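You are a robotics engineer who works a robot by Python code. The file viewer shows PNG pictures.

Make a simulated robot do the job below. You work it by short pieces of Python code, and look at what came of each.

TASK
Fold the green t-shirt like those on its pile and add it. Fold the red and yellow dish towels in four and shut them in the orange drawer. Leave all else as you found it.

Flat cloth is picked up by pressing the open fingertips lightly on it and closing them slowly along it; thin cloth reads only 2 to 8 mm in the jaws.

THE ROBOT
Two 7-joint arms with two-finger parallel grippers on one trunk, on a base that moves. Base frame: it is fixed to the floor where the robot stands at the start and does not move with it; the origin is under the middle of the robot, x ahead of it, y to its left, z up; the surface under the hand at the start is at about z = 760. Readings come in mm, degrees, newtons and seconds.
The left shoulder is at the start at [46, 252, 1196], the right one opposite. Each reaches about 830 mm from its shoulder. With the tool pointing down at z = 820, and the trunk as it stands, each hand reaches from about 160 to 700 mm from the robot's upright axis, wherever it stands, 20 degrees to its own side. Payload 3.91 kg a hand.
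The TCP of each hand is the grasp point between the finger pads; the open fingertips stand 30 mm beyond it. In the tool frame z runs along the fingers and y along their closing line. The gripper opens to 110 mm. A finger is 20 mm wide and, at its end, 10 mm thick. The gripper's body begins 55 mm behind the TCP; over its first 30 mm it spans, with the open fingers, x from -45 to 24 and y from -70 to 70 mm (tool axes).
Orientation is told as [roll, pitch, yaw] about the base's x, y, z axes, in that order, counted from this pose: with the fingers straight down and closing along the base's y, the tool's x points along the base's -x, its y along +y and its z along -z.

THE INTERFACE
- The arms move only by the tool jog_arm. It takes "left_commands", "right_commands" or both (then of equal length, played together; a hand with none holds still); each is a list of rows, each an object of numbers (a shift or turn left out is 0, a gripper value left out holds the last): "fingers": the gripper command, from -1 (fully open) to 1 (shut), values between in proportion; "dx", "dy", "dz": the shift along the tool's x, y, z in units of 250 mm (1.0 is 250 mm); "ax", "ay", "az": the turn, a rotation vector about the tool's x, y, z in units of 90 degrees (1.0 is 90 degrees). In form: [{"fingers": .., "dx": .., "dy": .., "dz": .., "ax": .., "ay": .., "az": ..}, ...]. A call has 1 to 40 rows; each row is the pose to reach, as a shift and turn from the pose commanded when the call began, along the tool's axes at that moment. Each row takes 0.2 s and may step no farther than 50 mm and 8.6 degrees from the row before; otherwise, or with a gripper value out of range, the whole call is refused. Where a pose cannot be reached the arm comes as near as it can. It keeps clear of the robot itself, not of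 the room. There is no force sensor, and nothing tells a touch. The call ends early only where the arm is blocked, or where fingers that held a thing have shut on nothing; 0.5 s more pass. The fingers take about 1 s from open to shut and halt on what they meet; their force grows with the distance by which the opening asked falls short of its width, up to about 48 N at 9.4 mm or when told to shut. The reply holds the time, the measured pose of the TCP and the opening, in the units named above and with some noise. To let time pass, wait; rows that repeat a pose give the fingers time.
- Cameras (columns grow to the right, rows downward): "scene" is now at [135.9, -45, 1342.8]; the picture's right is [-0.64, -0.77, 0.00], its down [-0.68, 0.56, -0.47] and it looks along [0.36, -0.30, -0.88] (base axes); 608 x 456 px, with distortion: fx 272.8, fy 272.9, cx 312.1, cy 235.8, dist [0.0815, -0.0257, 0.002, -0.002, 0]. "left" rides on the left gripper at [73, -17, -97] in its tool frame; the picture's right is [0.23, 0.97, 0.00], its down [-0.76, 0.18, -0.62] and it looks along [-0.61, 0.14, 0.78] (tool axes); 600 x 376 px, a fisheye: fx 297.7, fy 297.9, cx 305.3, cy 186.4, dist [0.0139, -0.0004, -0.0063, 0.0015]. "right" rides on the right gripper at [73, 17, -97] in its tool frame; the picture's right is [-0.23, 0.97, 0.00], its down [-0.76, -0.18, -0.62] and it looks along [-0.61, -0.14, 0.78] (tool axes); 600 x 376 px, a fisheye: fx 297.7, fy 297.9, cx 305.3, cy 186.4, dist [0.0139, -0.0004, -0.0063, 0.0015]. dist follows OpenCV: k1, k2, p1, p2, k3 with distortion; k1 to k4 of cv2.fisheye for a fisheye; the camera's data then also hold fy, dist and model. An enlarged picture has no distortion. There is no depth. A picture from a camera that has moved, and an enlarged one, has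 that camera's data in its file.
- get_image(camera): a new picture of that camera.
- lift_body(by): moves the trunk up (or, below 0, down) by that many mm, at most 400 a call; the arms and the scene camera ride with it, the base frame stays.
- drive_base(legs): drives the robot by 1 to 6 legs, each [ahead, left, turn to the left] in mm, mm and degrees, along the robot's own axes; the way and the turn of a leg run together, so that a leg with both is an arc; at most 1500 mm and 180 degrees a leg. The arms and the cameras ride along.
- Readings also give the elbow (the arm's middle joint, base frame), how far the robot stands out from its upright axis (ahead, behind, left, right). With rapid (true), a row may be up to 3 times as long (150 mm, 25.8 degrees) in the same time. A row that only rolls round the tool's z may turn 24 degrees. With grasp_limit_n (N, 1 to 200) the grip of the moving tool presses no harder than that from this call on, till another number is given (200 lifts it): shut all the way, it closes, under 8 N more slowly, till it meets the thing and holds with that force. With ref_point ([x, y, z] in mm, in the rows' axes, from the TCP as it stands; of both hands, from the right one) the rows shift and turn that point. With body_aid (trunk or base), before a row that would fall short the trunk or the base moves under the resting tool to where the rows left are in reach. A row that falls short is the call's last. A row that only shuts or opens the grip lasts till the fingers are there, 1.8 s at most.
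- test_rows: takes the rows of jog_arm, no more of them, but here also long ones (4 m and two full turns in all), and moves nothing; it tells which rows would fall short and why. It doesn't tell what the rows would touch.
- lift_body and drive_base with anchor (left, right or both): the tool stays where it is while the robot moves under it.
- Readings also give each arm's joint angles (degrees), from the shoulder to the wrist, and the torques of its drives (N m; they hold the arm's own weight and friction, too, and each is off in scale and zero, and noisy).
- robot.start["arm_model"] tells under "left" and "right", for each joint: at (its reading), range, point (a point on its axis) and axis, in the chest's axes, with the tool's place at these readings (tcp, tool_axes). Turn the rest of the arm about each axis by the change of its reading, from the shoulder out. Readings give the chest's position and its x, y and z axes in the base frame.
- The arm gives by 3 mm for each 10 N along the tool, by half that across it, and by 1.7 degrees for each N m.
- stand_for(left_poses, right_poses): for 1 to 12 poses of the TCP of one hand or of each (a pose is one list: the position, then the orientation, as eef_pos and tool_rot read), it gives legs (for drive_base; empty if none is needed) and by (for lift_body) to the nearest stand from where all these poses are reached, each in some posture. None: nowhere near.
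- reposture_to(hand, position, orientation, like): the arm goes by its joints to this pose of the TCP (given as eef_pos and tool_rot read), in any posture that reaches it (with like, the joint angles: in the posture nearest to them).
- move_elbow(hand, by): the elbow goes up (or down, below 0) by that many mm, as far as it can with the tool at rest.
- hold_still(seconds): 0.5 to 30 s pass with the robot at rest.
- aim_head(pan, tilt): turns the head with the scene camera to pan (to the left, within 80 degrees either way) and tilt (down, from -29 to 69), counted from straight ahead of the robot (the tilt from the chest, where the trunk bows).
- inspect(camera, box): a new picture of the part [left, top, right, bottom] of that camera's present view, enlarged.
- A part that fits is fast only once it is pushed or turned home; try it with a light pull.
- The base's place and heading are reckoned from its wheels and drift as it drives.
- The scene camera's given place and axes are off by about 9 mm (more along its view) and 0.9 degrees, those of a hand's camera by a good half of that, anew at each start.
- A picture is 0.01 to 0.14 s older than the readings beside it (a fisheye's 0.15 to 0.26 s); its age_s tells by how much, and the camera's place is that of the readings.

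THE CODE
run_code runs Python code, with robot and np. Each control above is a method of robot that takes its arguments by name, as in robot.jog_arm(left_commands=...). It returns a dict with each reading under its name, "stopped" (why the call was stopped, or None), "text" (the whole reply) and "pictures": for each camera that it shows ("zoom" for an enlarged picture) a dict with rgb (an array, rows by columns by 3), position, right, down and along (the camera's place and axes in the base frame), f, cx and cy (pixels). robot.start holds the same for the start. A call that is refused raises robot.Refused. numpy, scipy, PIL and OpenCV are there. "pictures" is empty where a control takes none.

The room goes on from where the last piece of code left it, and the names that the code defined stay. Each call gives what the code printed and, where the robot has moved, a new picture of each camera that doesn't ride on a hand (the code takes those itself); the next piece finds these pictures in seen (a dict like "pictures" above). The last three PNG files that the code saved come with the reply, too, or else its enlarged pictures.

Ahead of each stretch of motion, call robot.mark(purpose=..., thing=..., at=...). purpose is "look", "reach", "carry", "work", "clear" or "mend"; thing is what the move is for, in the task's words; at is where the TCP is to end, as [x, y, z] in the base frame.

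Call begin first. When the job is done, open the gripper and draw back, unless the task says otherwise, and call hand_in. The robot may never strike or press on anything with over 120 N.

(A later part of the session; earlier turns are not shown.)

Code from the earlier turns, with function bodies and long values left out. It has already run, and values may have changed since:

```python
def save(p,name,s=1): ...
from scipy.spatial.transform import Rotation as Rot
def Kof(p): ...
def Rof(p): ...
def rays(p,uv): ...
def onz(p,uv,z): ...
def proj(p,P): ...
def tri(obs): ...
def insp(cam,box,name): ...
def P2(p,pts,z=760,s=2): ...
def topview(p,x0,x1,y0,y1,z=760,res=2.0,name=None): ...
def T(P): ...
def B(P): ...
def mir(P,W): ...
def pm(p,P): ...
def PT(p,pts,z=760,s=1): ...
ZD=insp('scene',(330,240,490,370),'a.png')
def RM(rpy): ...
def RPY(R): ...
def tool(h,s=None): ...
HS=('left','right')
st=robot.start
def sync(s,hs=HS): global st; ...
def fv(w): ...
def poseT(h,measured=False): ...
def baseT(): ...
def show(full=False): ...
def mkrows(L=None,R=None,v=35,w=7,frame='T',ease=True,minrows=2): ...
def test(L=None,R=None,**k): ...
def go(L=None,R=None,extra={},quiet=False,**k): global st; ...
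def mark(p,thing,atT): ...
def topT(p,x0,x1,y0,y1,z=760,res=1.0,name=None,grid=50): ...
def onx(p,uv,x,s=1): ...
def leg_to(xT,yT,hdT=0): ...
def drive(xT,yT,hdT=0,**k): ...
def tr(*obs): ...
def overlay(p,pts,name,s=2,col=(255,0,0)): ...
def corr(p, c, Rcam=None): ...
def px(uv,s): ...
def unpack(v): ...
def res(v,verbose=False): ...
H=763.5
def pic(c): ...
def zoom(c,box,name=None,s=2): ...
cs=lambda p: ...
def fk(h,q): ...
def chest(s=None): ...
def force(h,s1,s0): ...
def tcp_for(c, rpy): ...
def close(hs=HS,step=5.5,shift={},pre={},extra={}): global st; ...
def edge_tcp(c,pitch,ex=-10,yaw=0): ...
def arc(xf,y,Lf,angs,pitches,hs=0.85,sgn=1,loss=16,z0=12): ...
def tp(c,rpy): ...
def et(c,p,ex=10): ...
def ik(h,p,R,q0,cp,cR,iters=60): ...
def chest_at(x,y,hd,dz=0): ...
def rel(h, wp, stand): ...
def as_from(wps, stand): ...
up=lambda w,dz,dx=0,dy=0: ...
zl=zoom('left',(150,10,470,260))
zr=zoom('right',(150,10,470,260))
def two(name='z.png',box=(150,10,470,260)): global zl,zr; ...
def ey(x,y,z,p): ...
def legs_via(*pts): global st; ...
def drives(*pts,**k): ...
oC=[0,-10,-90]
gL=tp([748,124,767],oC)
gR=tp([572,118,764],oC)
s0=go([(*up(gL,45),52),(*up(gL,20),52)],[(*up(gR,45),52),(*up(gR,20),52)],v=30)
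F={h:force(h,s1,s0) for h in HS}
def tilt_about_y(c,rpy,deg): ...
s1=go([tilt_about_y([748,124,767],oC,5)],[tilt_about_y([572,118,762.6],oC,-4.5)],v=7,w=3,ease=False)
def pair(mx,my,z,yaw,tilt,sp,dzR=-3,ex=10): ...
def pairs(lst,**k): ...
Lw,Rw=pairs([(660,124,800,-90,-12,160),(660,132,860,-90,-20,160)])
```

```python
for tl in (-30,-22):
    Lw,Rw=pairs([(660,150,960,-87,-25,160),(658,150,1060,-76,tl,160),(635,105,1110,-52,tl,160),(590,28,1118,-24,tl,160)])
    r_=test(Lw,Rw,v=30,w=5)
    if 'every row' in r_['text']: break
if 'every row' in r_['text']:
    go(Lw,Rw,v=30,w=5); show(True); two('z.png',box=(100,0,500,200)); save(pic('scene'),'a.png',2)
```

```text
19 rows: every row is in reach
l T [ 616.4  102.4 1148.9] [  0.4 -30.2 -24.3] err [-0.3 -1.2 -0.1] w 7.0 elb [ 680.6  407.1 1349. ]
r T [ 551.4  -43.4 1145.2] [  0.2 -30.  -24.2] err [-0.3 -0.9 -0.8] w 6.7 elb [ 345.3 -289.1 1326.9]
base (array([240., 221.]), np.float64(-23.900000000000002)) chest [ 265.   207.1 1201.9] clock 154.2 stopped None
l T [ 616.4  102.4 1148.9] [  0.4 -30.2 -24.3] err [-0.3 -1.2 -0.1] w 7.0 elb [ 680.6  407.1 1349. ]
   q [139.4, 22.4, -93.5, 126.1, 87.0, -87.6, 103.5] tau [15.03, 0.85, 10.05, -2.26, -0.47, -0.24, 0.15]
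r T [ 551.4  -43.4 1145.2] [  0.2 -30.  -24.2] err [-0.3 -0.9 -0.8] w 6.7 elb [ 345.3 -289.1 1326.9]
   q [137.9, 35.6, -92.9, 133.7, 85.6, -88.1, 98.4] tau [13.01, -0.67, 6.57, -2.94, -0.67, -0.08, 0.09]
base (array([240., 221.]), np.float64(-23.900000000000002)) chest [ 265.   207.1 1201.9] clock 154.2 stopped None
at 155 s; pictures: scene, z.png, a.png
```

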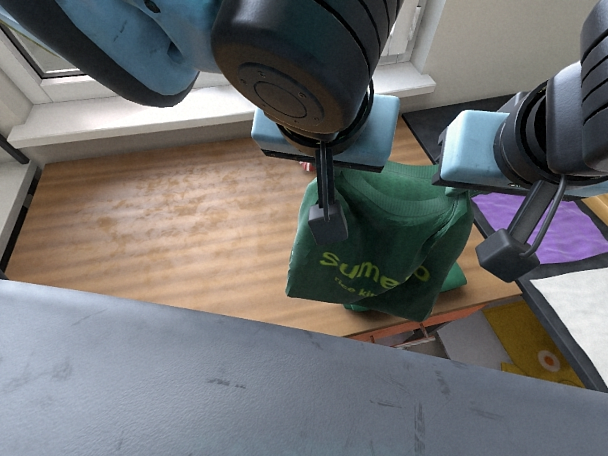

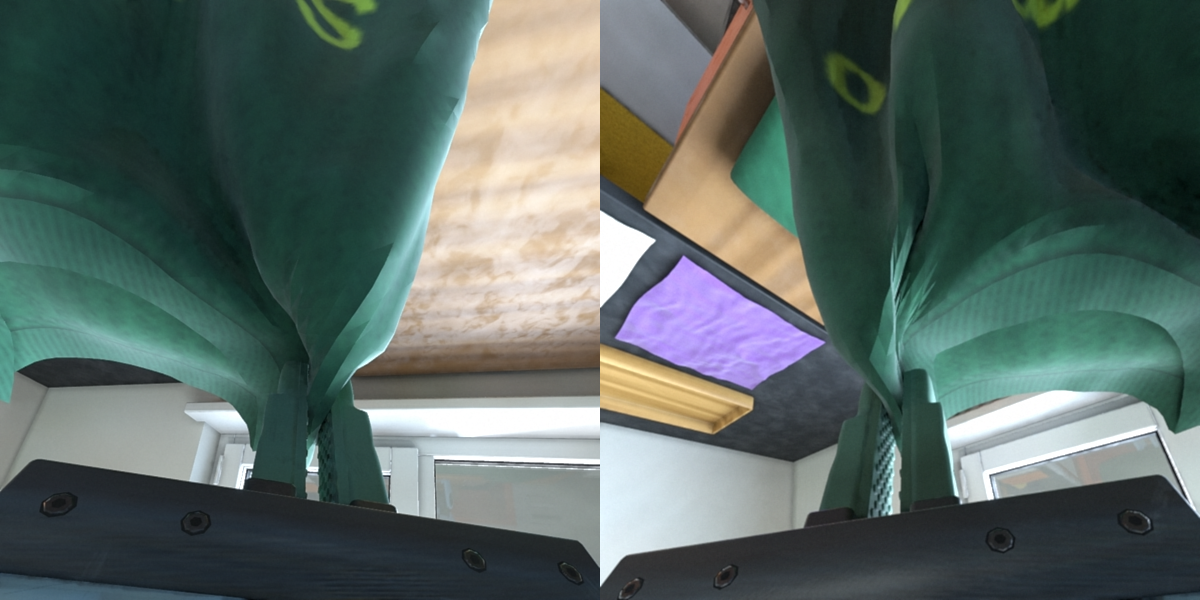

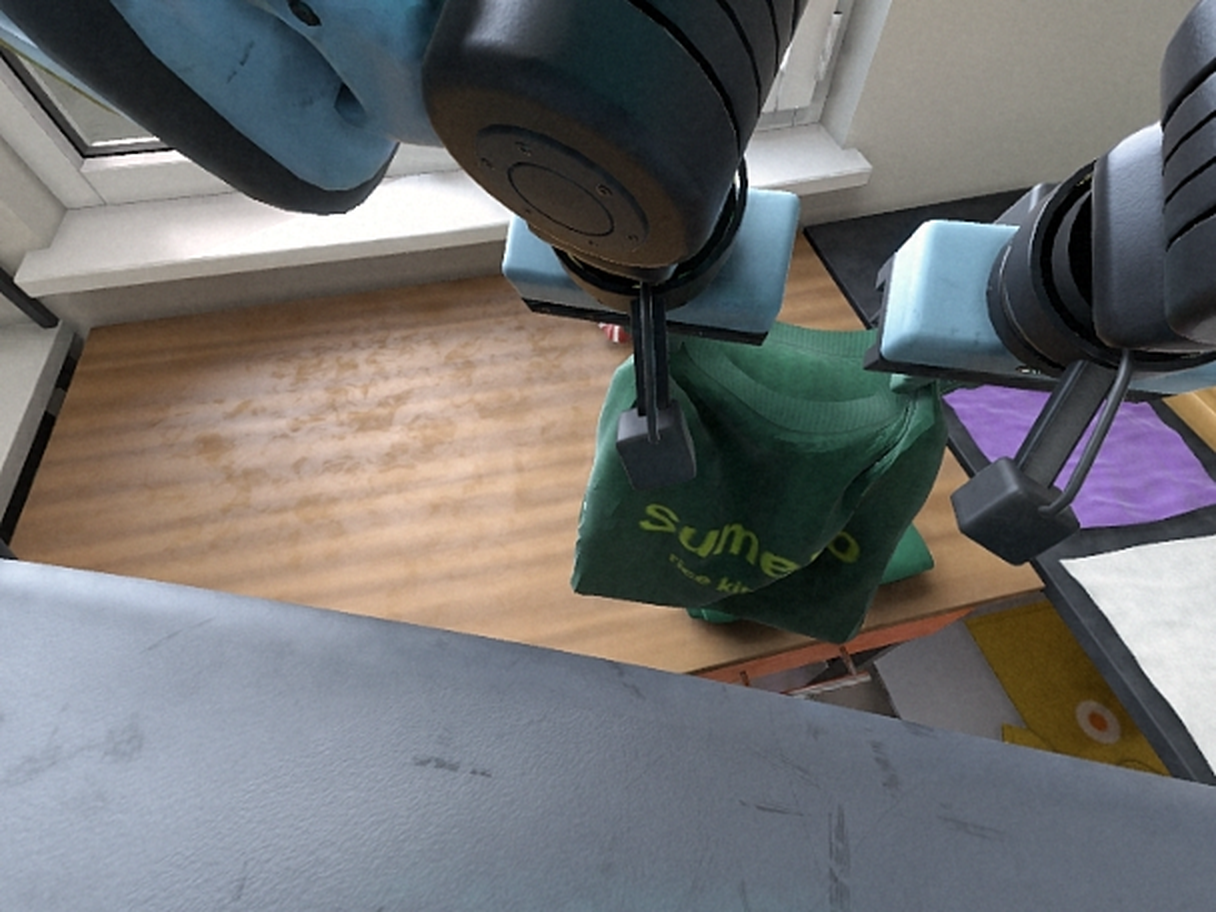

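```python
s=drive(165,-45,0); robot.aim_head(pan=-5,tilt=55)
Sp=pic('scene'); save(Sp,'a.png',2); two('z.png',box=(150,0,450,10))
```

```text
l T [ 554.7   -2.6 1149. ] [  0.4 -30.2  -0.5] err [0. 0. 0.] w 6.9 elb [ 490.5  302.5 1349. ]
r T [ 554.2 -161.7 1145. ] [  0.3 -30.   -0.4] err [0. 0. 0.] w 6.7 elb [ 465.3 -469.8 1326.9]
base (array([160.7, -49.6]), np.float64(-0.1999999999999993)) chest [ 191.3  -48.  1201.9] clock 158.6 stopped None
at 160 s; pictures: scene, a.png, z.png
```

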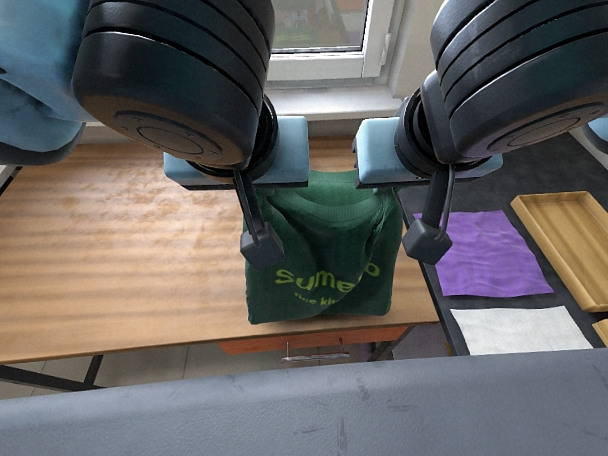

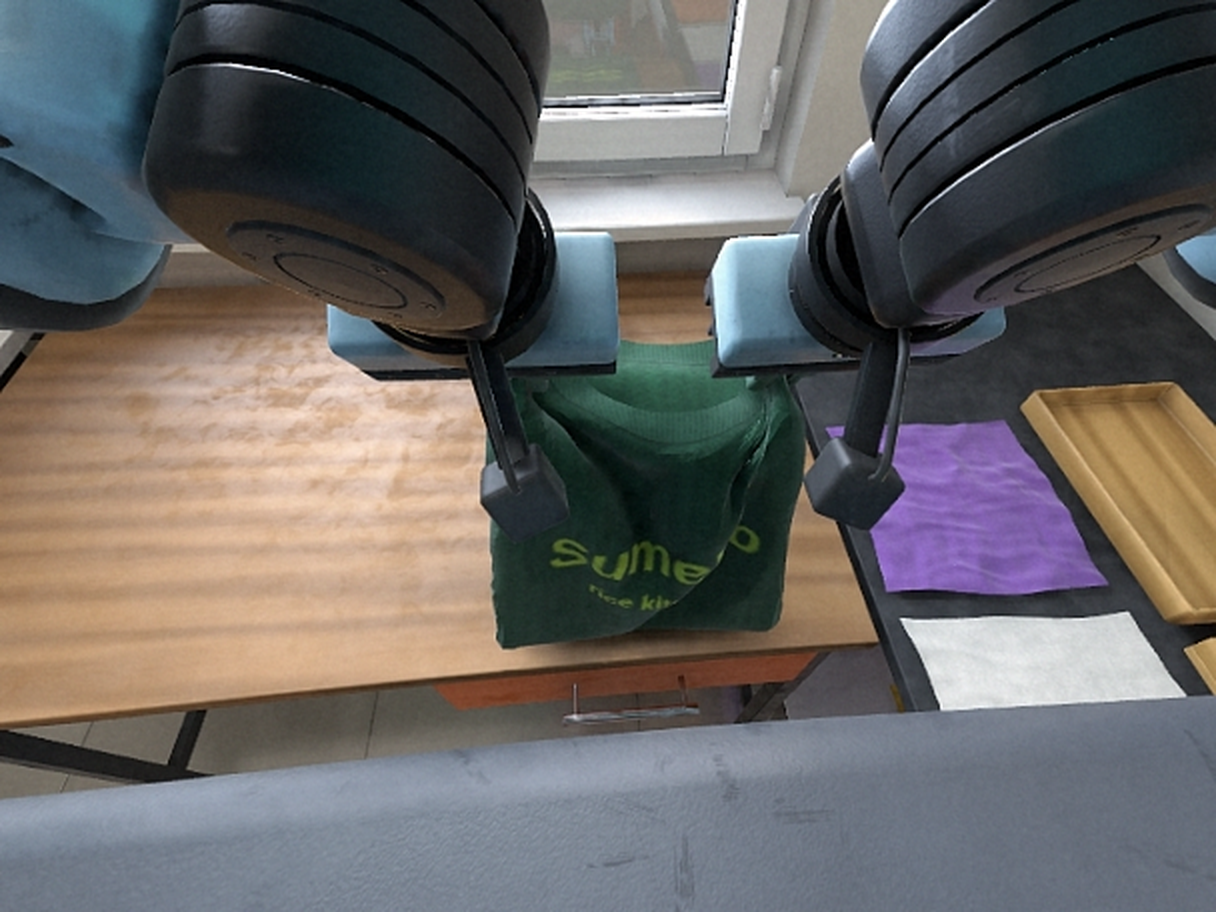

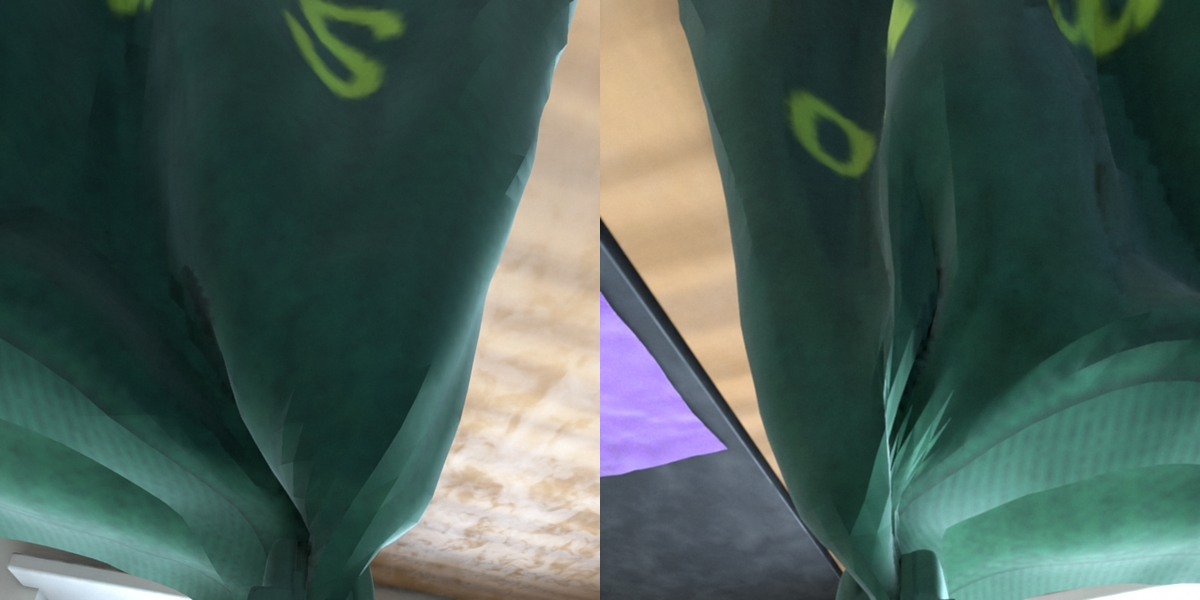

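```python
for z_ in (810,825,840,855): print(z_,PT(Sp,[(497,642),(781,625)],z_,2).ravel())
print('table',PT(Sp,[(877,641),(640,662),(200,704),(40,333)],H,2),'posts',PT(Sp,[(575,685),(682,677)],673,2))
print('pile top',PT(cs(ZD),[(240,660),(1000,812)],790,2))
```

```text
810 [ 512.4   63.5  810.   507.8 -229.5  810. ]
825 [ 507.2   60.4  825.   502.7 -224.8  825. ]
840 [ 502.    57.3  840.   497.6 -220.   840. ]
855 [ 496.8   54.2  855.   492.5 -215.3  855. ]
table [[ 499.6 -344.1  763.5]
 [ 494.3  -82.3  763.5]
 [ 494.1  363.6  763.5]
 [1080.5  797.2  763.5]] posts [[ 499.9   -5.6  673. ]
 [ 499.1 -136.4  673. ]]
pile top [[ 533.    30.1  790. ]
 [ 536.5 -212.4  790. ]]
at 160 s; pictures: none, as the robot has not moved
```

```python
Lw,Rw=pairs([(604,-90,1085,0,-30,160),(612,-90,1052,0,-30,160),(680,-90,992,0,-30,160),(755,-89,915,0,-28,160),(808,-88,850,0,-26,160)])
r_=test(Lw,Rw,v=25)
if 'every row' in r_['text']:
    go(Lw,Rw,v=25); Sp=pic('scene'); za=zoom('scene',(220,160,440,340),'a.png'); two('z.png',box=(150,0,450,10))
```

```text
17 rows: every row is in reach
l T [803.5  -7.8 881.1] [  0.1 -26.1  -0.1] err [-0.4  0.2 -0.2] w 6.9 elb [ 541.9  220.2 1160.1]
r T [ 803.7 -168.3  878.6] [ -0.1 -25.9  -0.1] err [-0.1 -0.3  0.3] w 6.7 elb [ 529.6 -385.4 1157.1]
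base (array([160.7, -49.7]), np.float64(-0.1999999999999993)) chest [ 191.   -47.7 1202.4] clock 164.3 stopped None
at 166 s; pictures: scene, a.png, z.png
```

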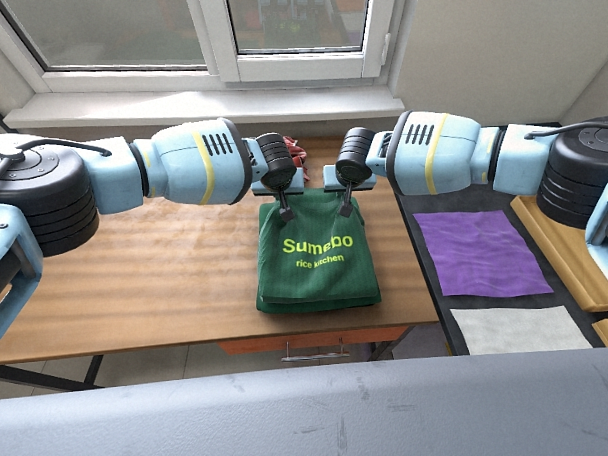

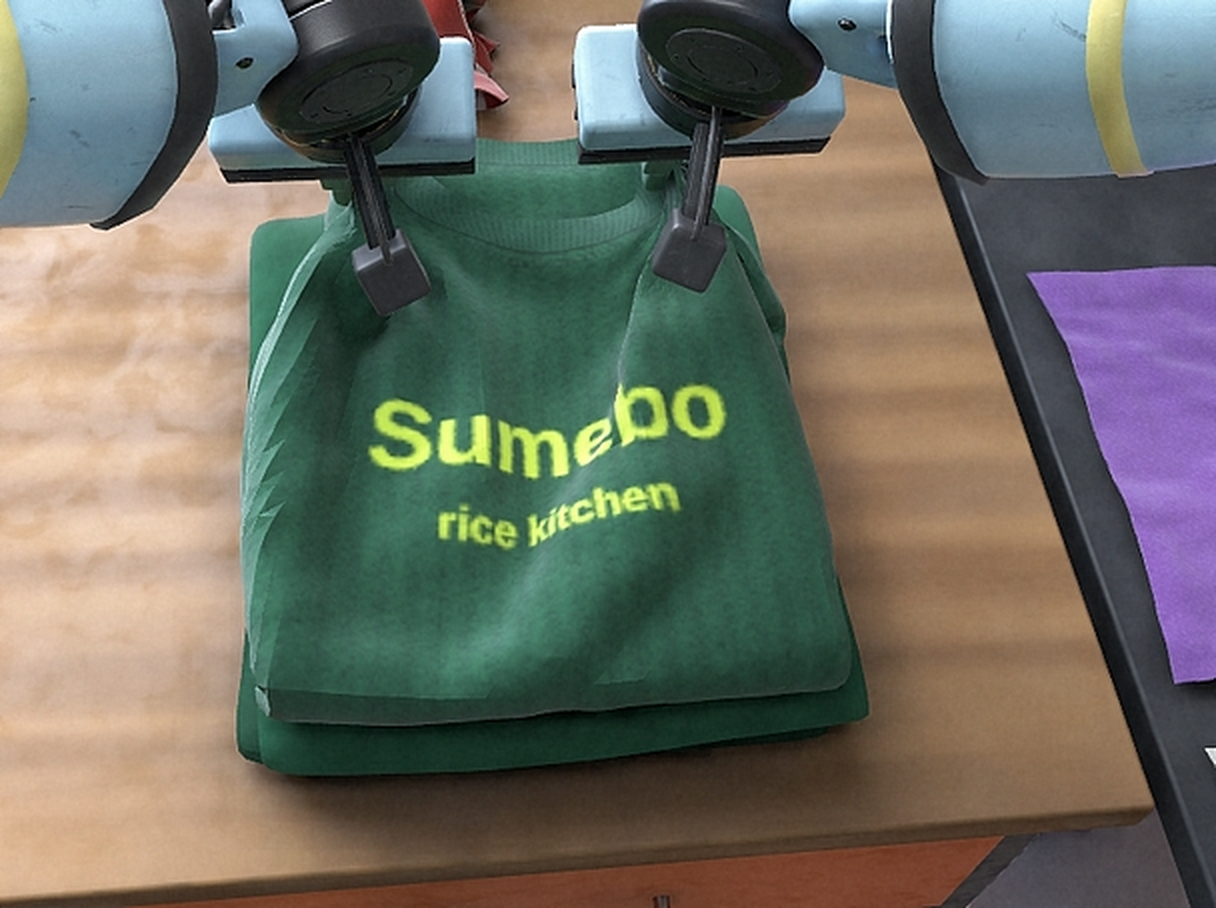

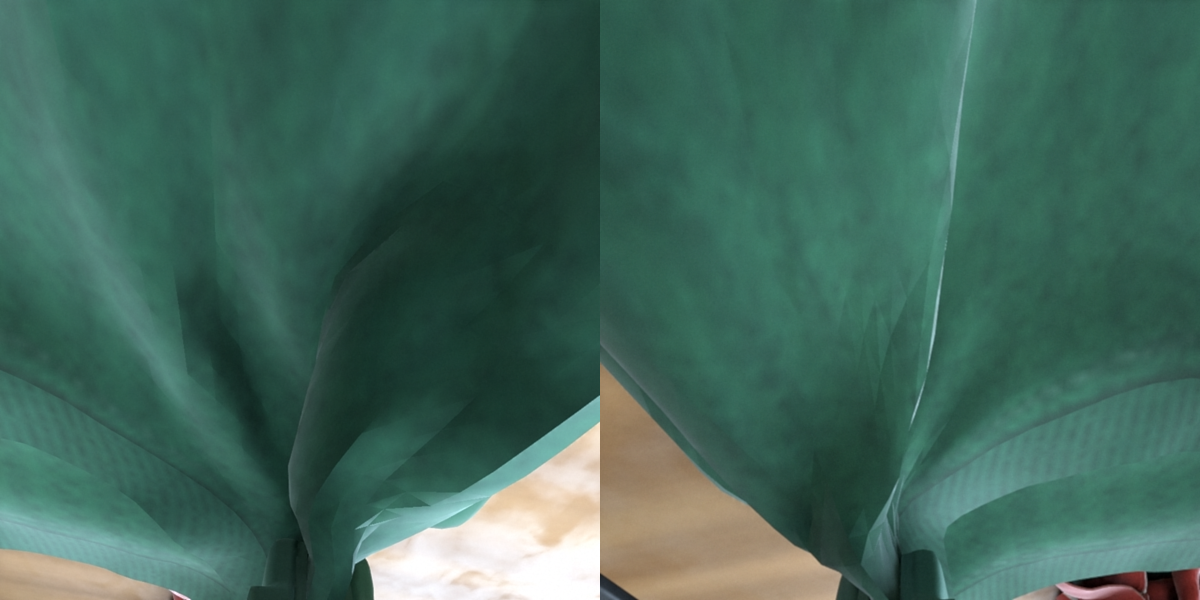

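```python
print('fold end',PT(za,[(268,720),(850,688)],812,2),'pile',PT(za,[(268,770),(868,718)],787,2),PT(za,[(258,225),(735,187)],778,2))
Lw,Rw=pairs([(824,-88,820,0,-25,161),(830,-88,796,0,-25,163)])
r_=test(Lw,Rw,v=18)
if 'every row' in r_['text']:
    s0=st; s1=go(Lw,Rw,v=18); print({h:force(h,s1,s0) for h in HS})
    two('z.png')
```

```text
fold end [[ 548.5   36.   812. ]
 [ 544.1 -210.9  812. ]] pile [[ 536.2   39.4  787. ]
 [ 539.8 -222.9  787. ]] [[ 858.9   55.5  778. ]
 [ 867.5 -219.6  778. ]]
5 rows: every row is in reach
l T [825.4  -6.7 829.3] [  0.1 -25.2  -0. ] err [-1.  -0.2  1.9] w 6.9 elb [ 535.4  186.9 1117.1]
r T [ 825.6 -169.6  826.4] [ -0.  -25.3  -0.1] err [-0.8 -0.1  2. ] w 6.9 elb [ 530.3 -353.6 1122.1]
base (array([160.7, -49.7]), np.float64(-0.1999999999999993)) chest [ 190.2  -47.7 1202.1] clock 166.9 stopped None
{'left': array([-1.7,  0.4,  5.6]), 'right': array([-0.2,  0.9,  2.2])}
at 169 s; pictures: scene, z.png
```

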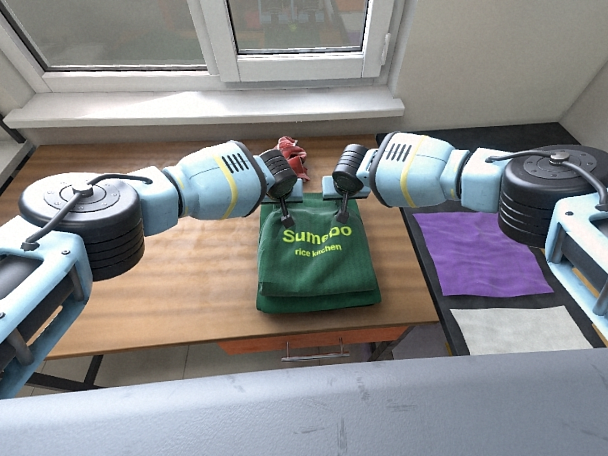

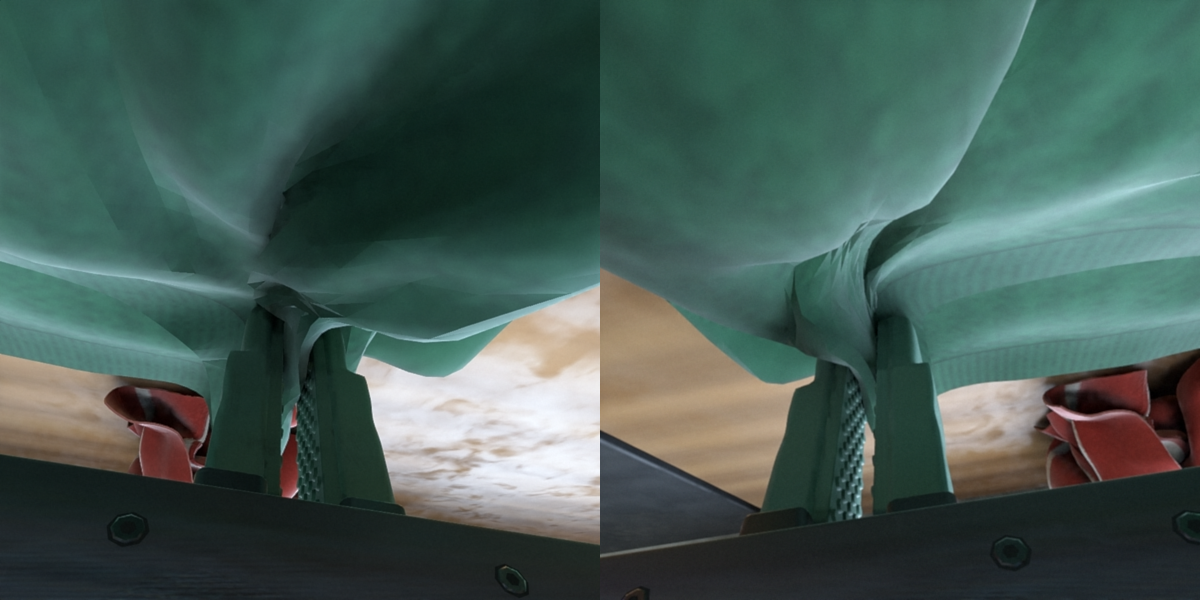

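```python
pl,rl=poseT('left');pr,rr=poseT('right')
Lw=[(pl+[0,7,0.5],rl,18),(pl+[0,14,0],rl,36),(pl+[0,21,-0.5],rl,54),(pl+[-4,24,25],rl,60),(pl+[-25,10,75],rl,40)]
Rw=[(pr+[0,-7,0.5],rr,18),(pr+[0,-14,0],rr,36),(pr+[0,-21,-0.5],rr,54),(pr+[-4,-24,25],rr,60),(pr+[-25,-10,75],rr,40)]
mark('clear','the green t-shirt',Lw[-1][0])
go(Lw[:3],Rw[:3],v=4,ease=False); two('z2.png')
go(Lw[3:],Rw[3:],v=25); two('z.png',box=(150,0,450,120)); za=zoom('scene',(230,170,420,330),'a.png')
```

```text
l T [826.3  14.4 827.7] [ -0.3 -25.2   0.1] err [-0.  -0.1  0.8] w 53.6 elb [ 537.1  206.3 1123. ]
r T [ 826.1 -190.1  824.7] [  0.1 -24.9  -0.1] err [-0.3  0.4  0.8] w 53.8 elb [ 528.7 -369.6 1122. ]
base (array([160.7, -49.7]), np.float64(-0.1999999999999993)) chest [ 191.1  -47.6 1201.9] clock 171.0 stopped None
l T [801.    3.9 902.2] [  0.2 -25.1   0. ] err [-0.4  0.4 -0.2] w 40.2 elb [ 542.4  234.5 1176.1]
r T [ 801.3 -179.3  899.4] [ -0.1 -25.1  -0. ] err [-0.1  0.2 -0. ] w 39.7 elb [ 528.  -399.3 1169.9]
base (array([160.7, -49.7]), np.float64(-0.1999999999999993)) chest [ 191.7  -47.7 1201.6] clock 172.4 stopped None
at 172 s; pictures: scene, z2.png, z.png, a.png
```

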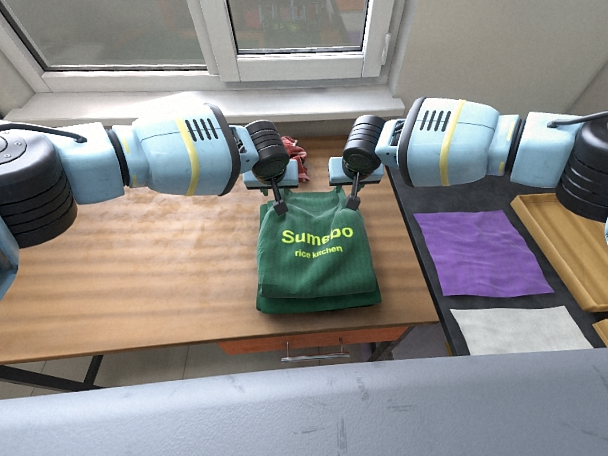

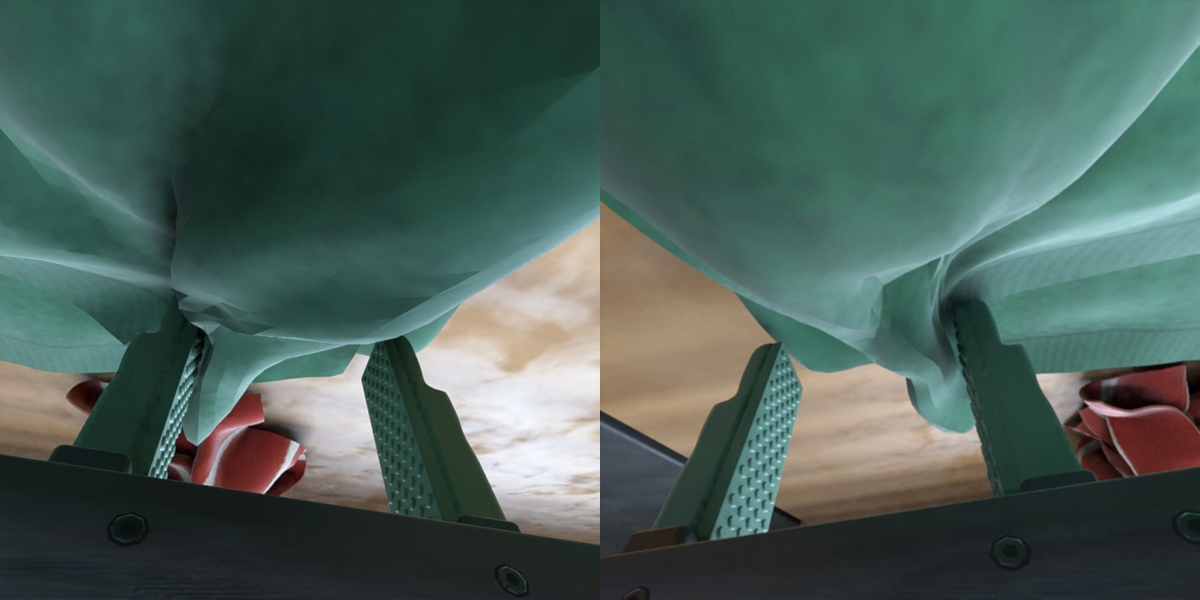

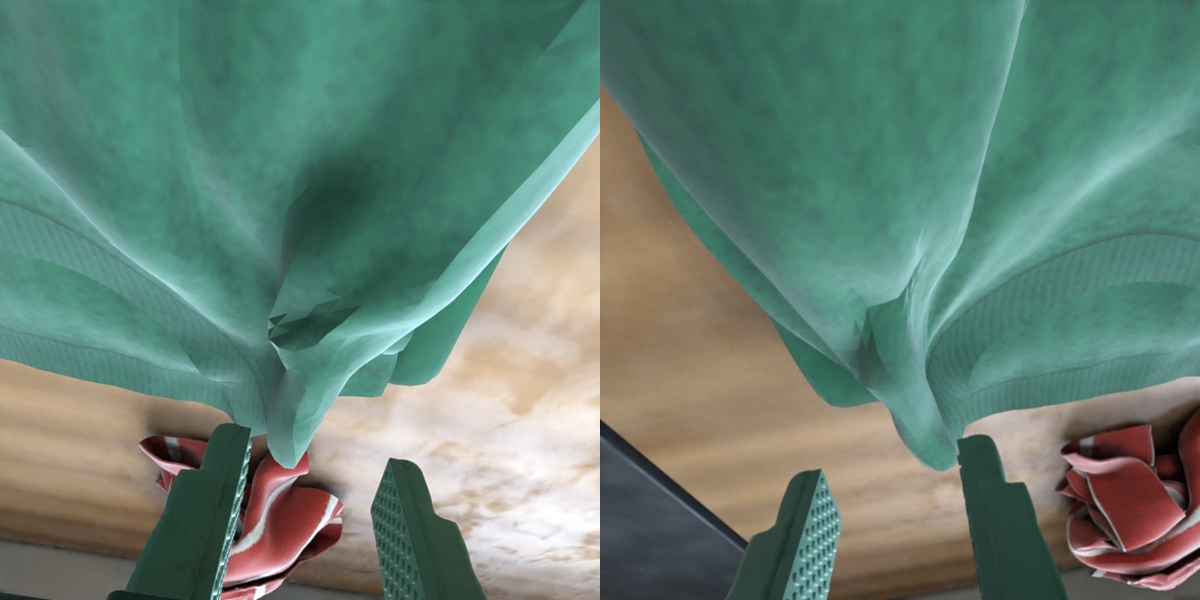

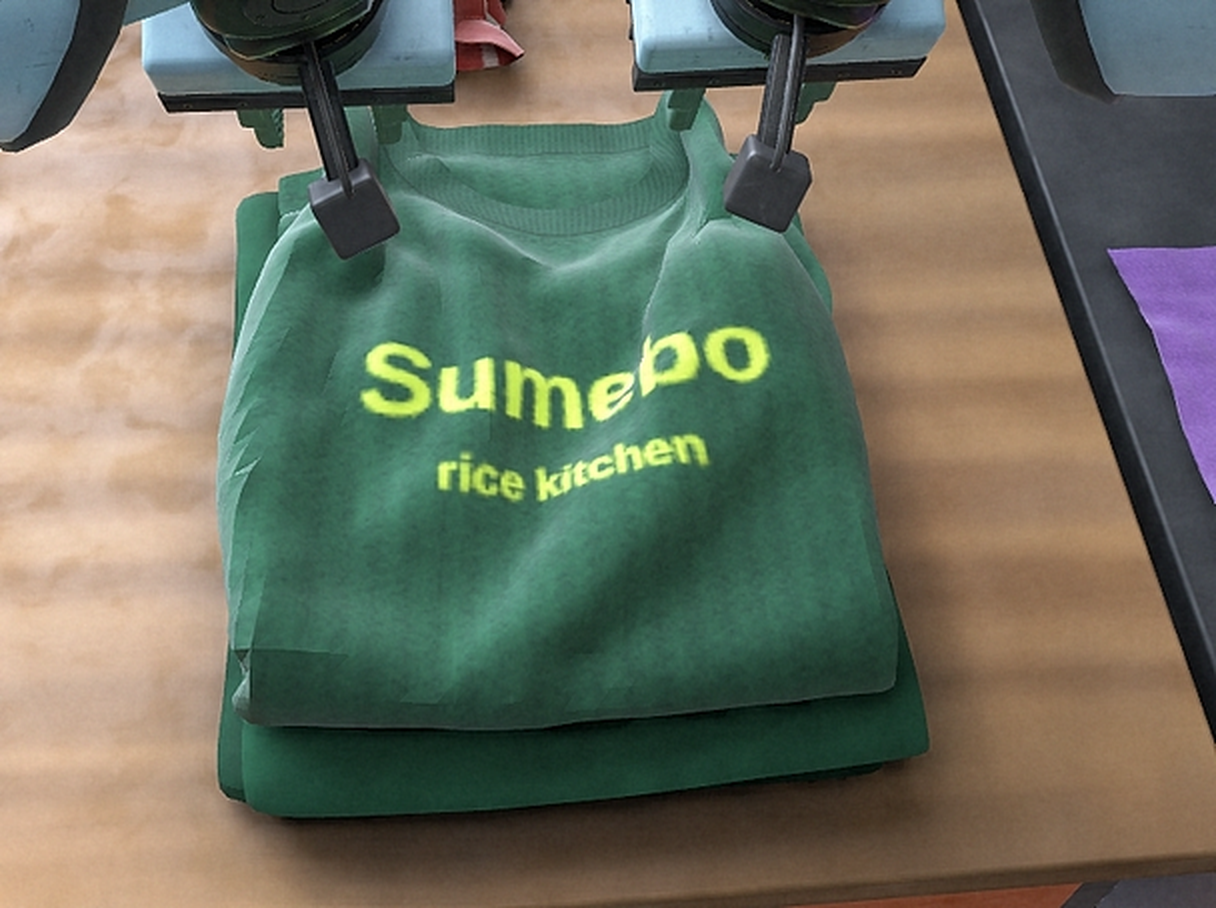

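```python
print('R tip',tr((zr,(340,470),1),(za,(680,88),2)),'R kink',tr((zr,(322,228),1),(za,(690,235),2)))
print('R collar base',tr((zr,(330,360),1),(za,(688,185),2)))
print('L tip',PT(zl,[(290,468)],825,1),PT(zl,[(290,468)],840,1),'hem corner',tr((zl,(385,395),1),(za,(281,178),2)))
print('collar back mid',PT(za,[(545,125),(545,205)],805,2))
print('fold end',PT(za,[(245,722),(893,688)],815,2))
```

```text
R tip (array([ 859.5, -165.3,  837.6]), [2.6, 2.6]) R kink (array([ 760.3, -155.4,  842.6]), [1.5, 1.5])
R collar base (array([ 813.5, -162.1,  821.1]), [2.4, 2.4])
L tip [[886.4   2.8 825. ]] [[865.    1.1 840. ]] hem corner (array([816. ,  27.2, 835.5]), [0.2, 0.2])
collar back mid [[870.  -99.  805. ]
 [817.1 -94.8 805. ]]
fold end [[ 559.6   38.8  815. ]
 [ 554.7 -206.9  815. ]]
at 172 s; pictures: none, as the robot has not moved
```

```python
mark('work','the green t-shirt',[835,50,832])
drive(285,-45,0,anchor='both')
yc=-85
def sm(x,dy,z,p,w=36): return (*tp([x,yc+dy,z],[0,p,-90]),w),(*tp([x,yc-dy,z-2],[0,p,90]),w)
lst=[sm(825,70,880,-22),sm(828,52,852,-25),sm(828,66,826,-25),sm(828,92,808,-25),sm(828,118,803,-25),sm(828,146,801,-25),sm(828,165,840,-20),sm(800,200,900,-10)]
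Lw=[x[0] for x in lst];Rw=[x[1] for x in lst]
test(Lw,Rw,v=20,w=8)
```

```text
l T [800.1   5.1 902.6] [  0.1 -25.   -0. ] err [0. 0. 0.] w 40.2 elb [ 658.9  283.2 1194.2]
r T [ 800.7 -178.4  899.5] [  0.1 -25.    0.3] err [0. 0. 0.] w 39.7 elb [ 629.2 -452.2 1181.9]
base (array([285.5, -46. ]), np.float64(0.3999999999999986)) chest [ 314.8  -43.1 1201.5] clock 175.9 stopped None
26 rows: every row is in reach
at 176 s; pictures: scene
```

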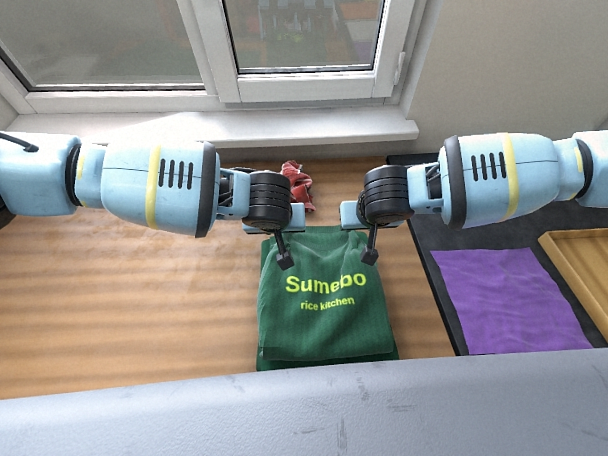

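```python
go(Lw,Rw,v=20,w=8); za=zoom('scene',(230,200,430,380),'a.png'); two('z.png',box=(100,20,500,300))
```

```text
l T [800.  111.3 931.5] [  0.2 -10.1 -89.9] err [-0.   1.   0.2] w 36.2 elb [ 620.8  376.7 1214.9]
r T [ 799.9 -280.5  929. ] [  0.  -10.   89.7] err [-0.1 -0.2 -0.3] w 35.7 elb [ 585.1 -515.1 1210. ]
base (array([285.6, -46. ]), np.float64(0.3999999999999986)) chest [ 315.   -43.  1201.4] clock 181.6 stopped None
at 182 s; pictures: scene, a.png, z.png
```

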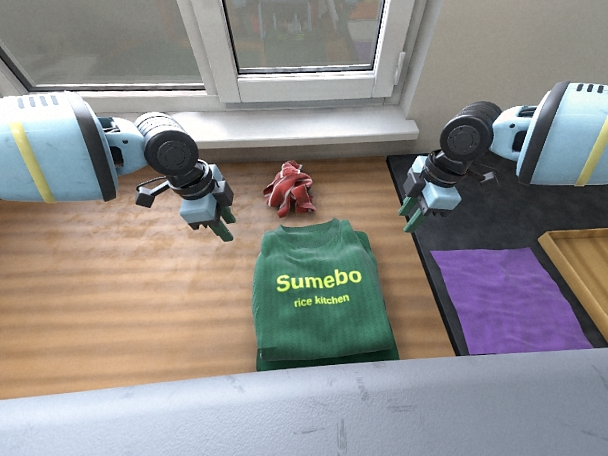

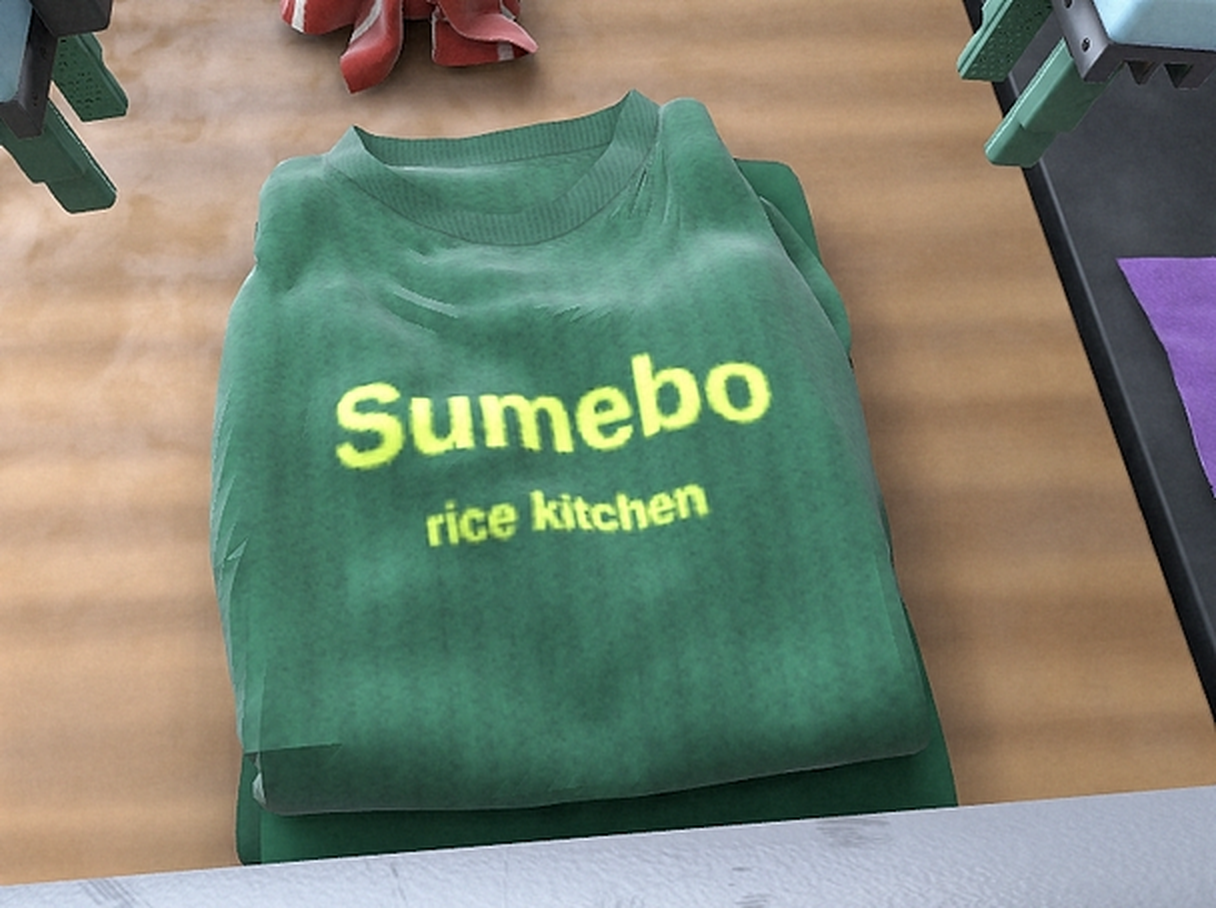

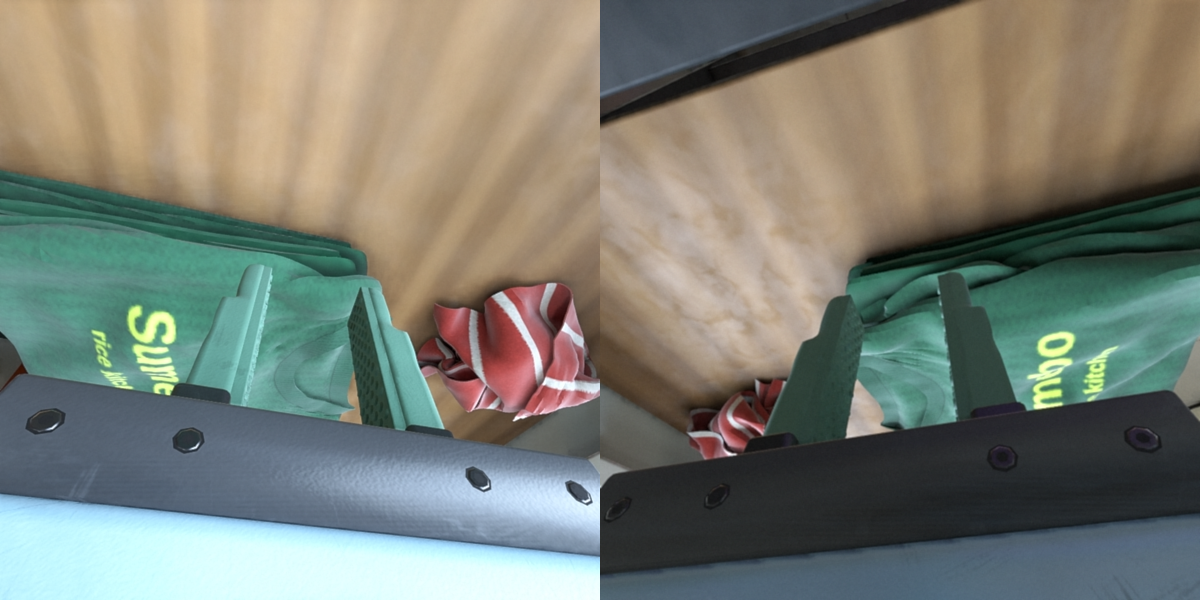

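```python
z5=zoom('right',(280,110,520,240),'r.png',1.8); z6=zoom('left',(90,110,340,240),'l.png',1.8)
ZR=zoom('scene',(255,150,330,225),'y.png',2)
```

```text
at 182 s; pictures: r.png, l.png, y.png
```

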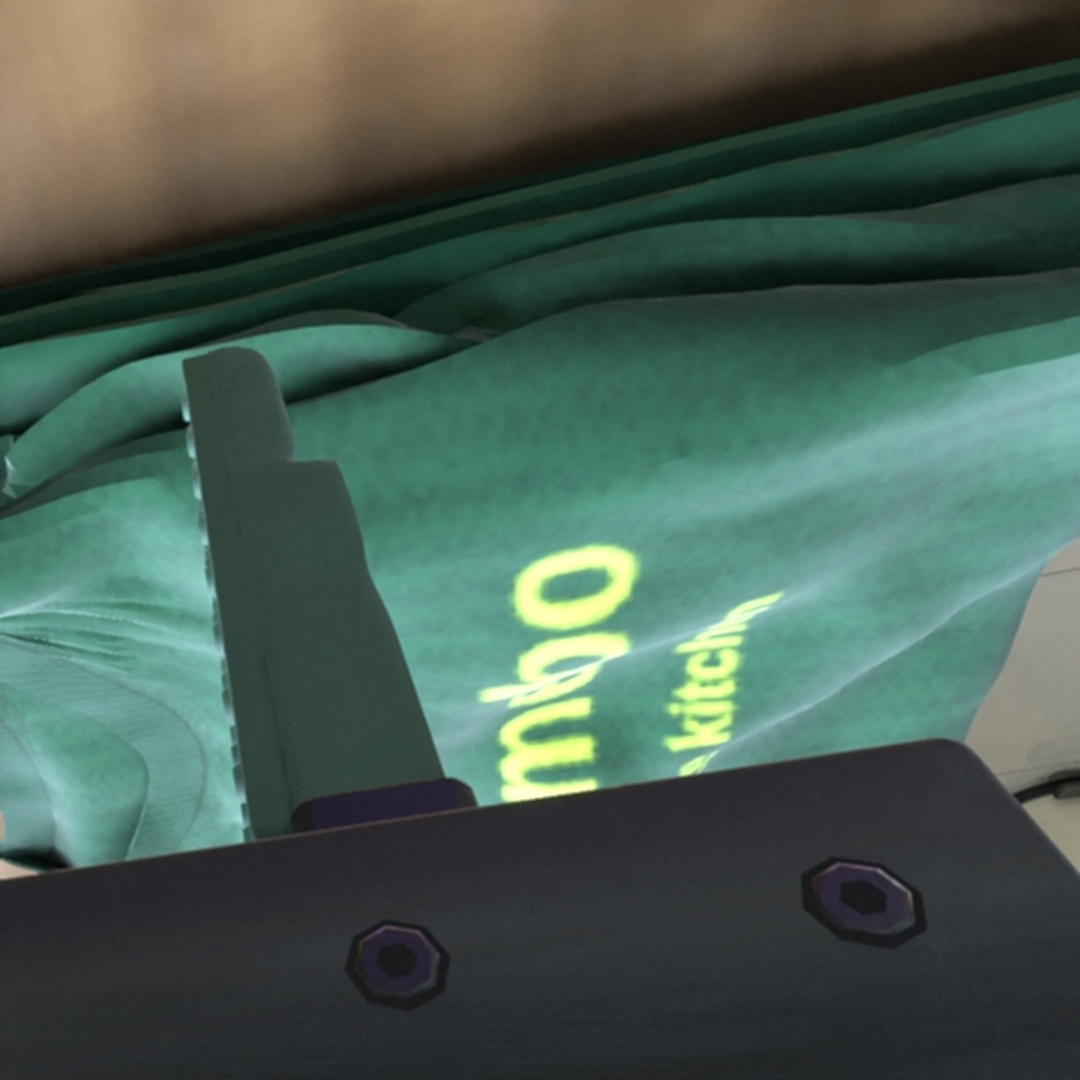

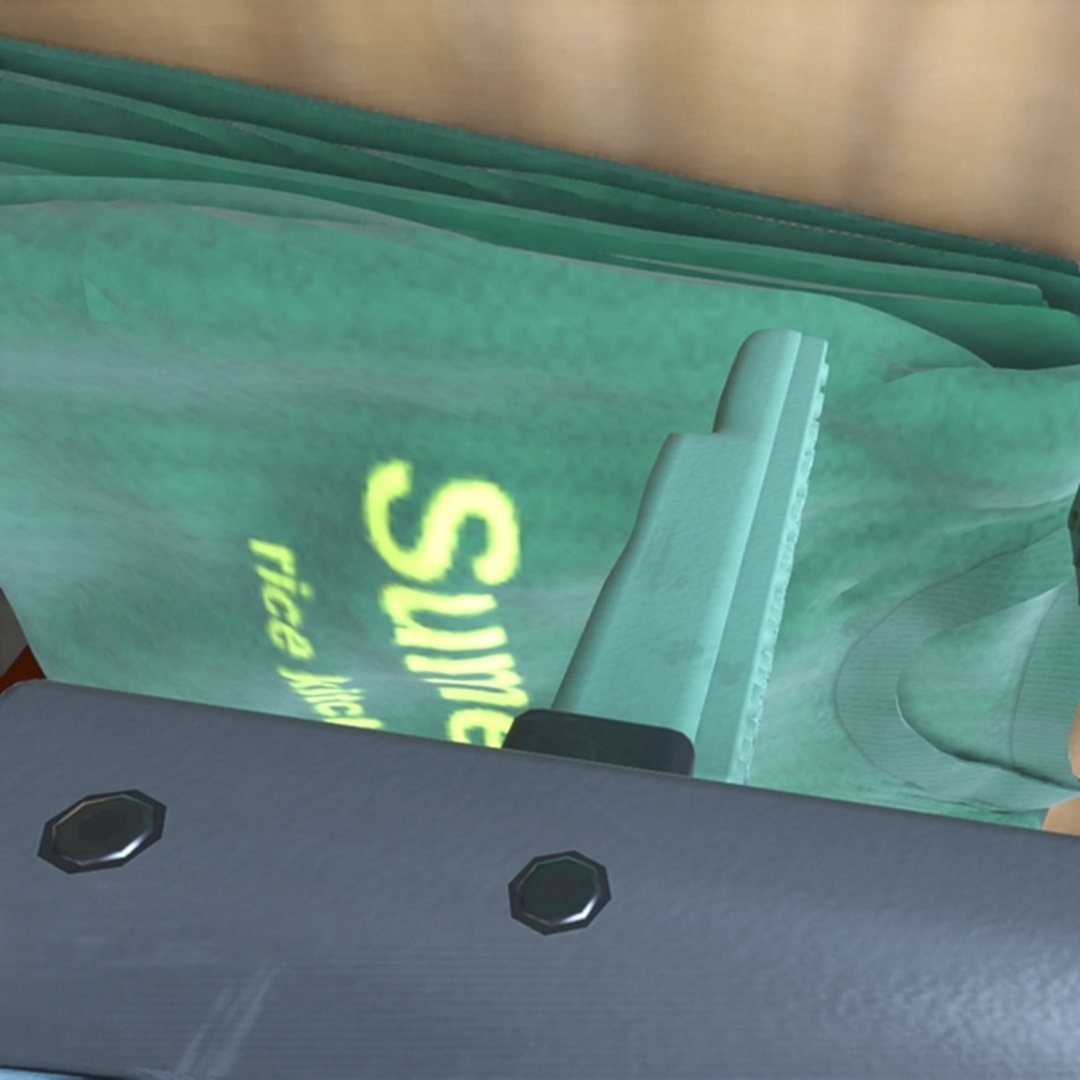

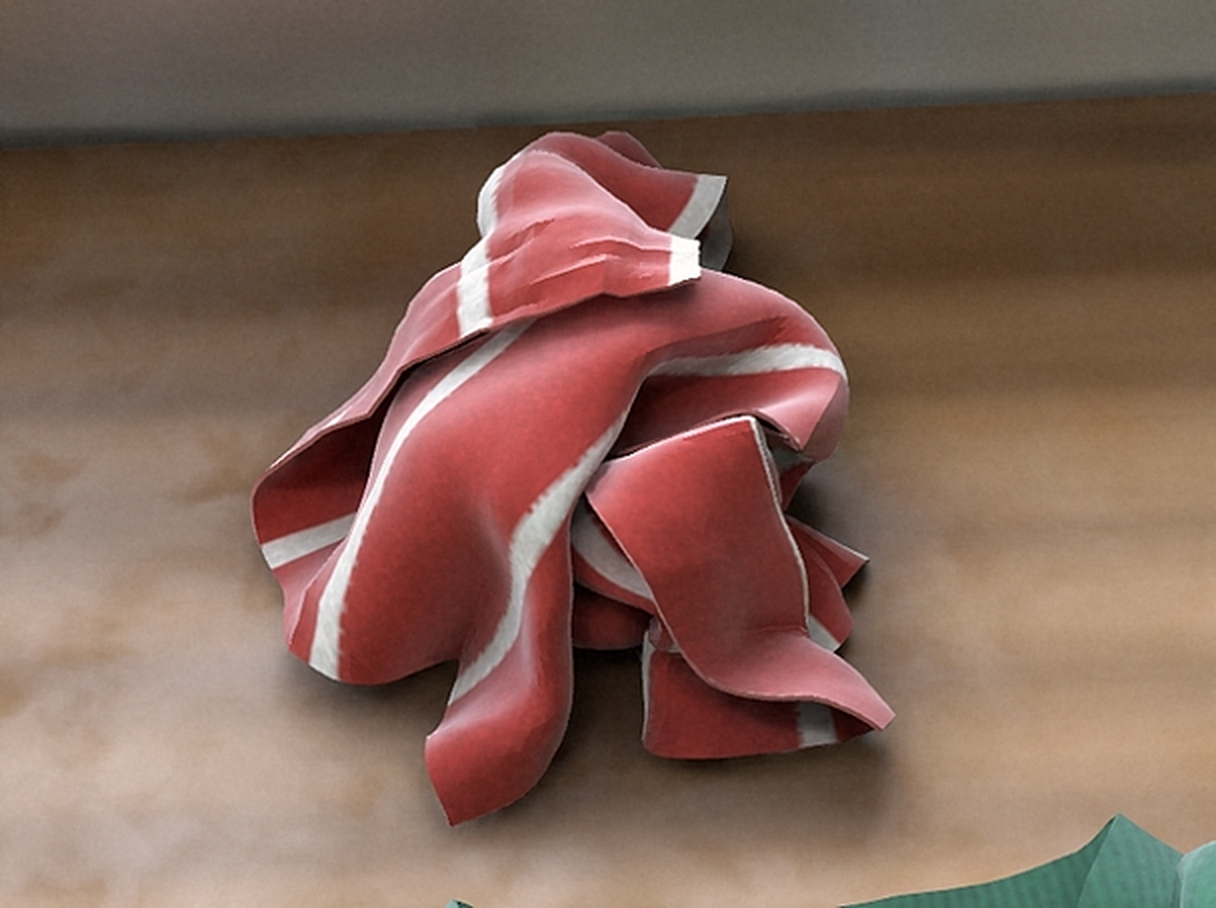

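```python
print('S',tr((za,(370,425),2),(z6,(445,528),1.8)),'r',tr((za,(433,530),2),(z6,(270,548),1.8)))
print('o',tr((za,(738,392),2),(z5,(573,585),1.8)),'n',tr((za,(700,500),2),(z5,(755,603),1.8)))
print('m',tr((za,(520,430),2),(z5,(545,790),1.8)))
print('collar front',tr((za,(505,215),2),(z6,(897,690),1.8)),tr((za,(505,215),2),(z5,(148,780),1.8)))
print('outline',PT(za,[(262,808),(925,748),(213,530),(880,500),(275,168),(700,103),(355,125),(635,90)],815,2))
ZRl=zoom('left',(340,130,500,260),'l.png',1.8); ZRr=zoom('right',(120,180,230,270),'r.png',1.5)
```

```text
S (array([700.3,  -3.3, 838.9]), [0.6, 0.6]) r (array([654.2, -27.3, 835.1]), [0.1, 0.1])
o (array([ 702.6, -156.7,  841.3]), [0.5, 0.5]) n (array([ 657. , -134.6,  839.2]), [0.8, 0.8])
m (array([697.8, -63. , 838.2]), [4.2, 4.2])
collar front (array([818.3, -66.8, 816.6]), [2.6, 2.6]) (array([818.3, -65.6, 815.8]), [2.1, 2.1])
outline [[ 559.7   39.8  815. ]
 [ 563.7 -208.6  815. ]
 [ 668.4   63.9  815. ]
 [ 662.4 -213.1  815. ]
 [ 851.7   44.1  815. ]
 [ 877.7 -168.5  815. ]
 [ 875.6    5.2  815. ]
 [ 888.4 -136.8  815. ]]
at 182 s; pictures: l.png, r.png
```

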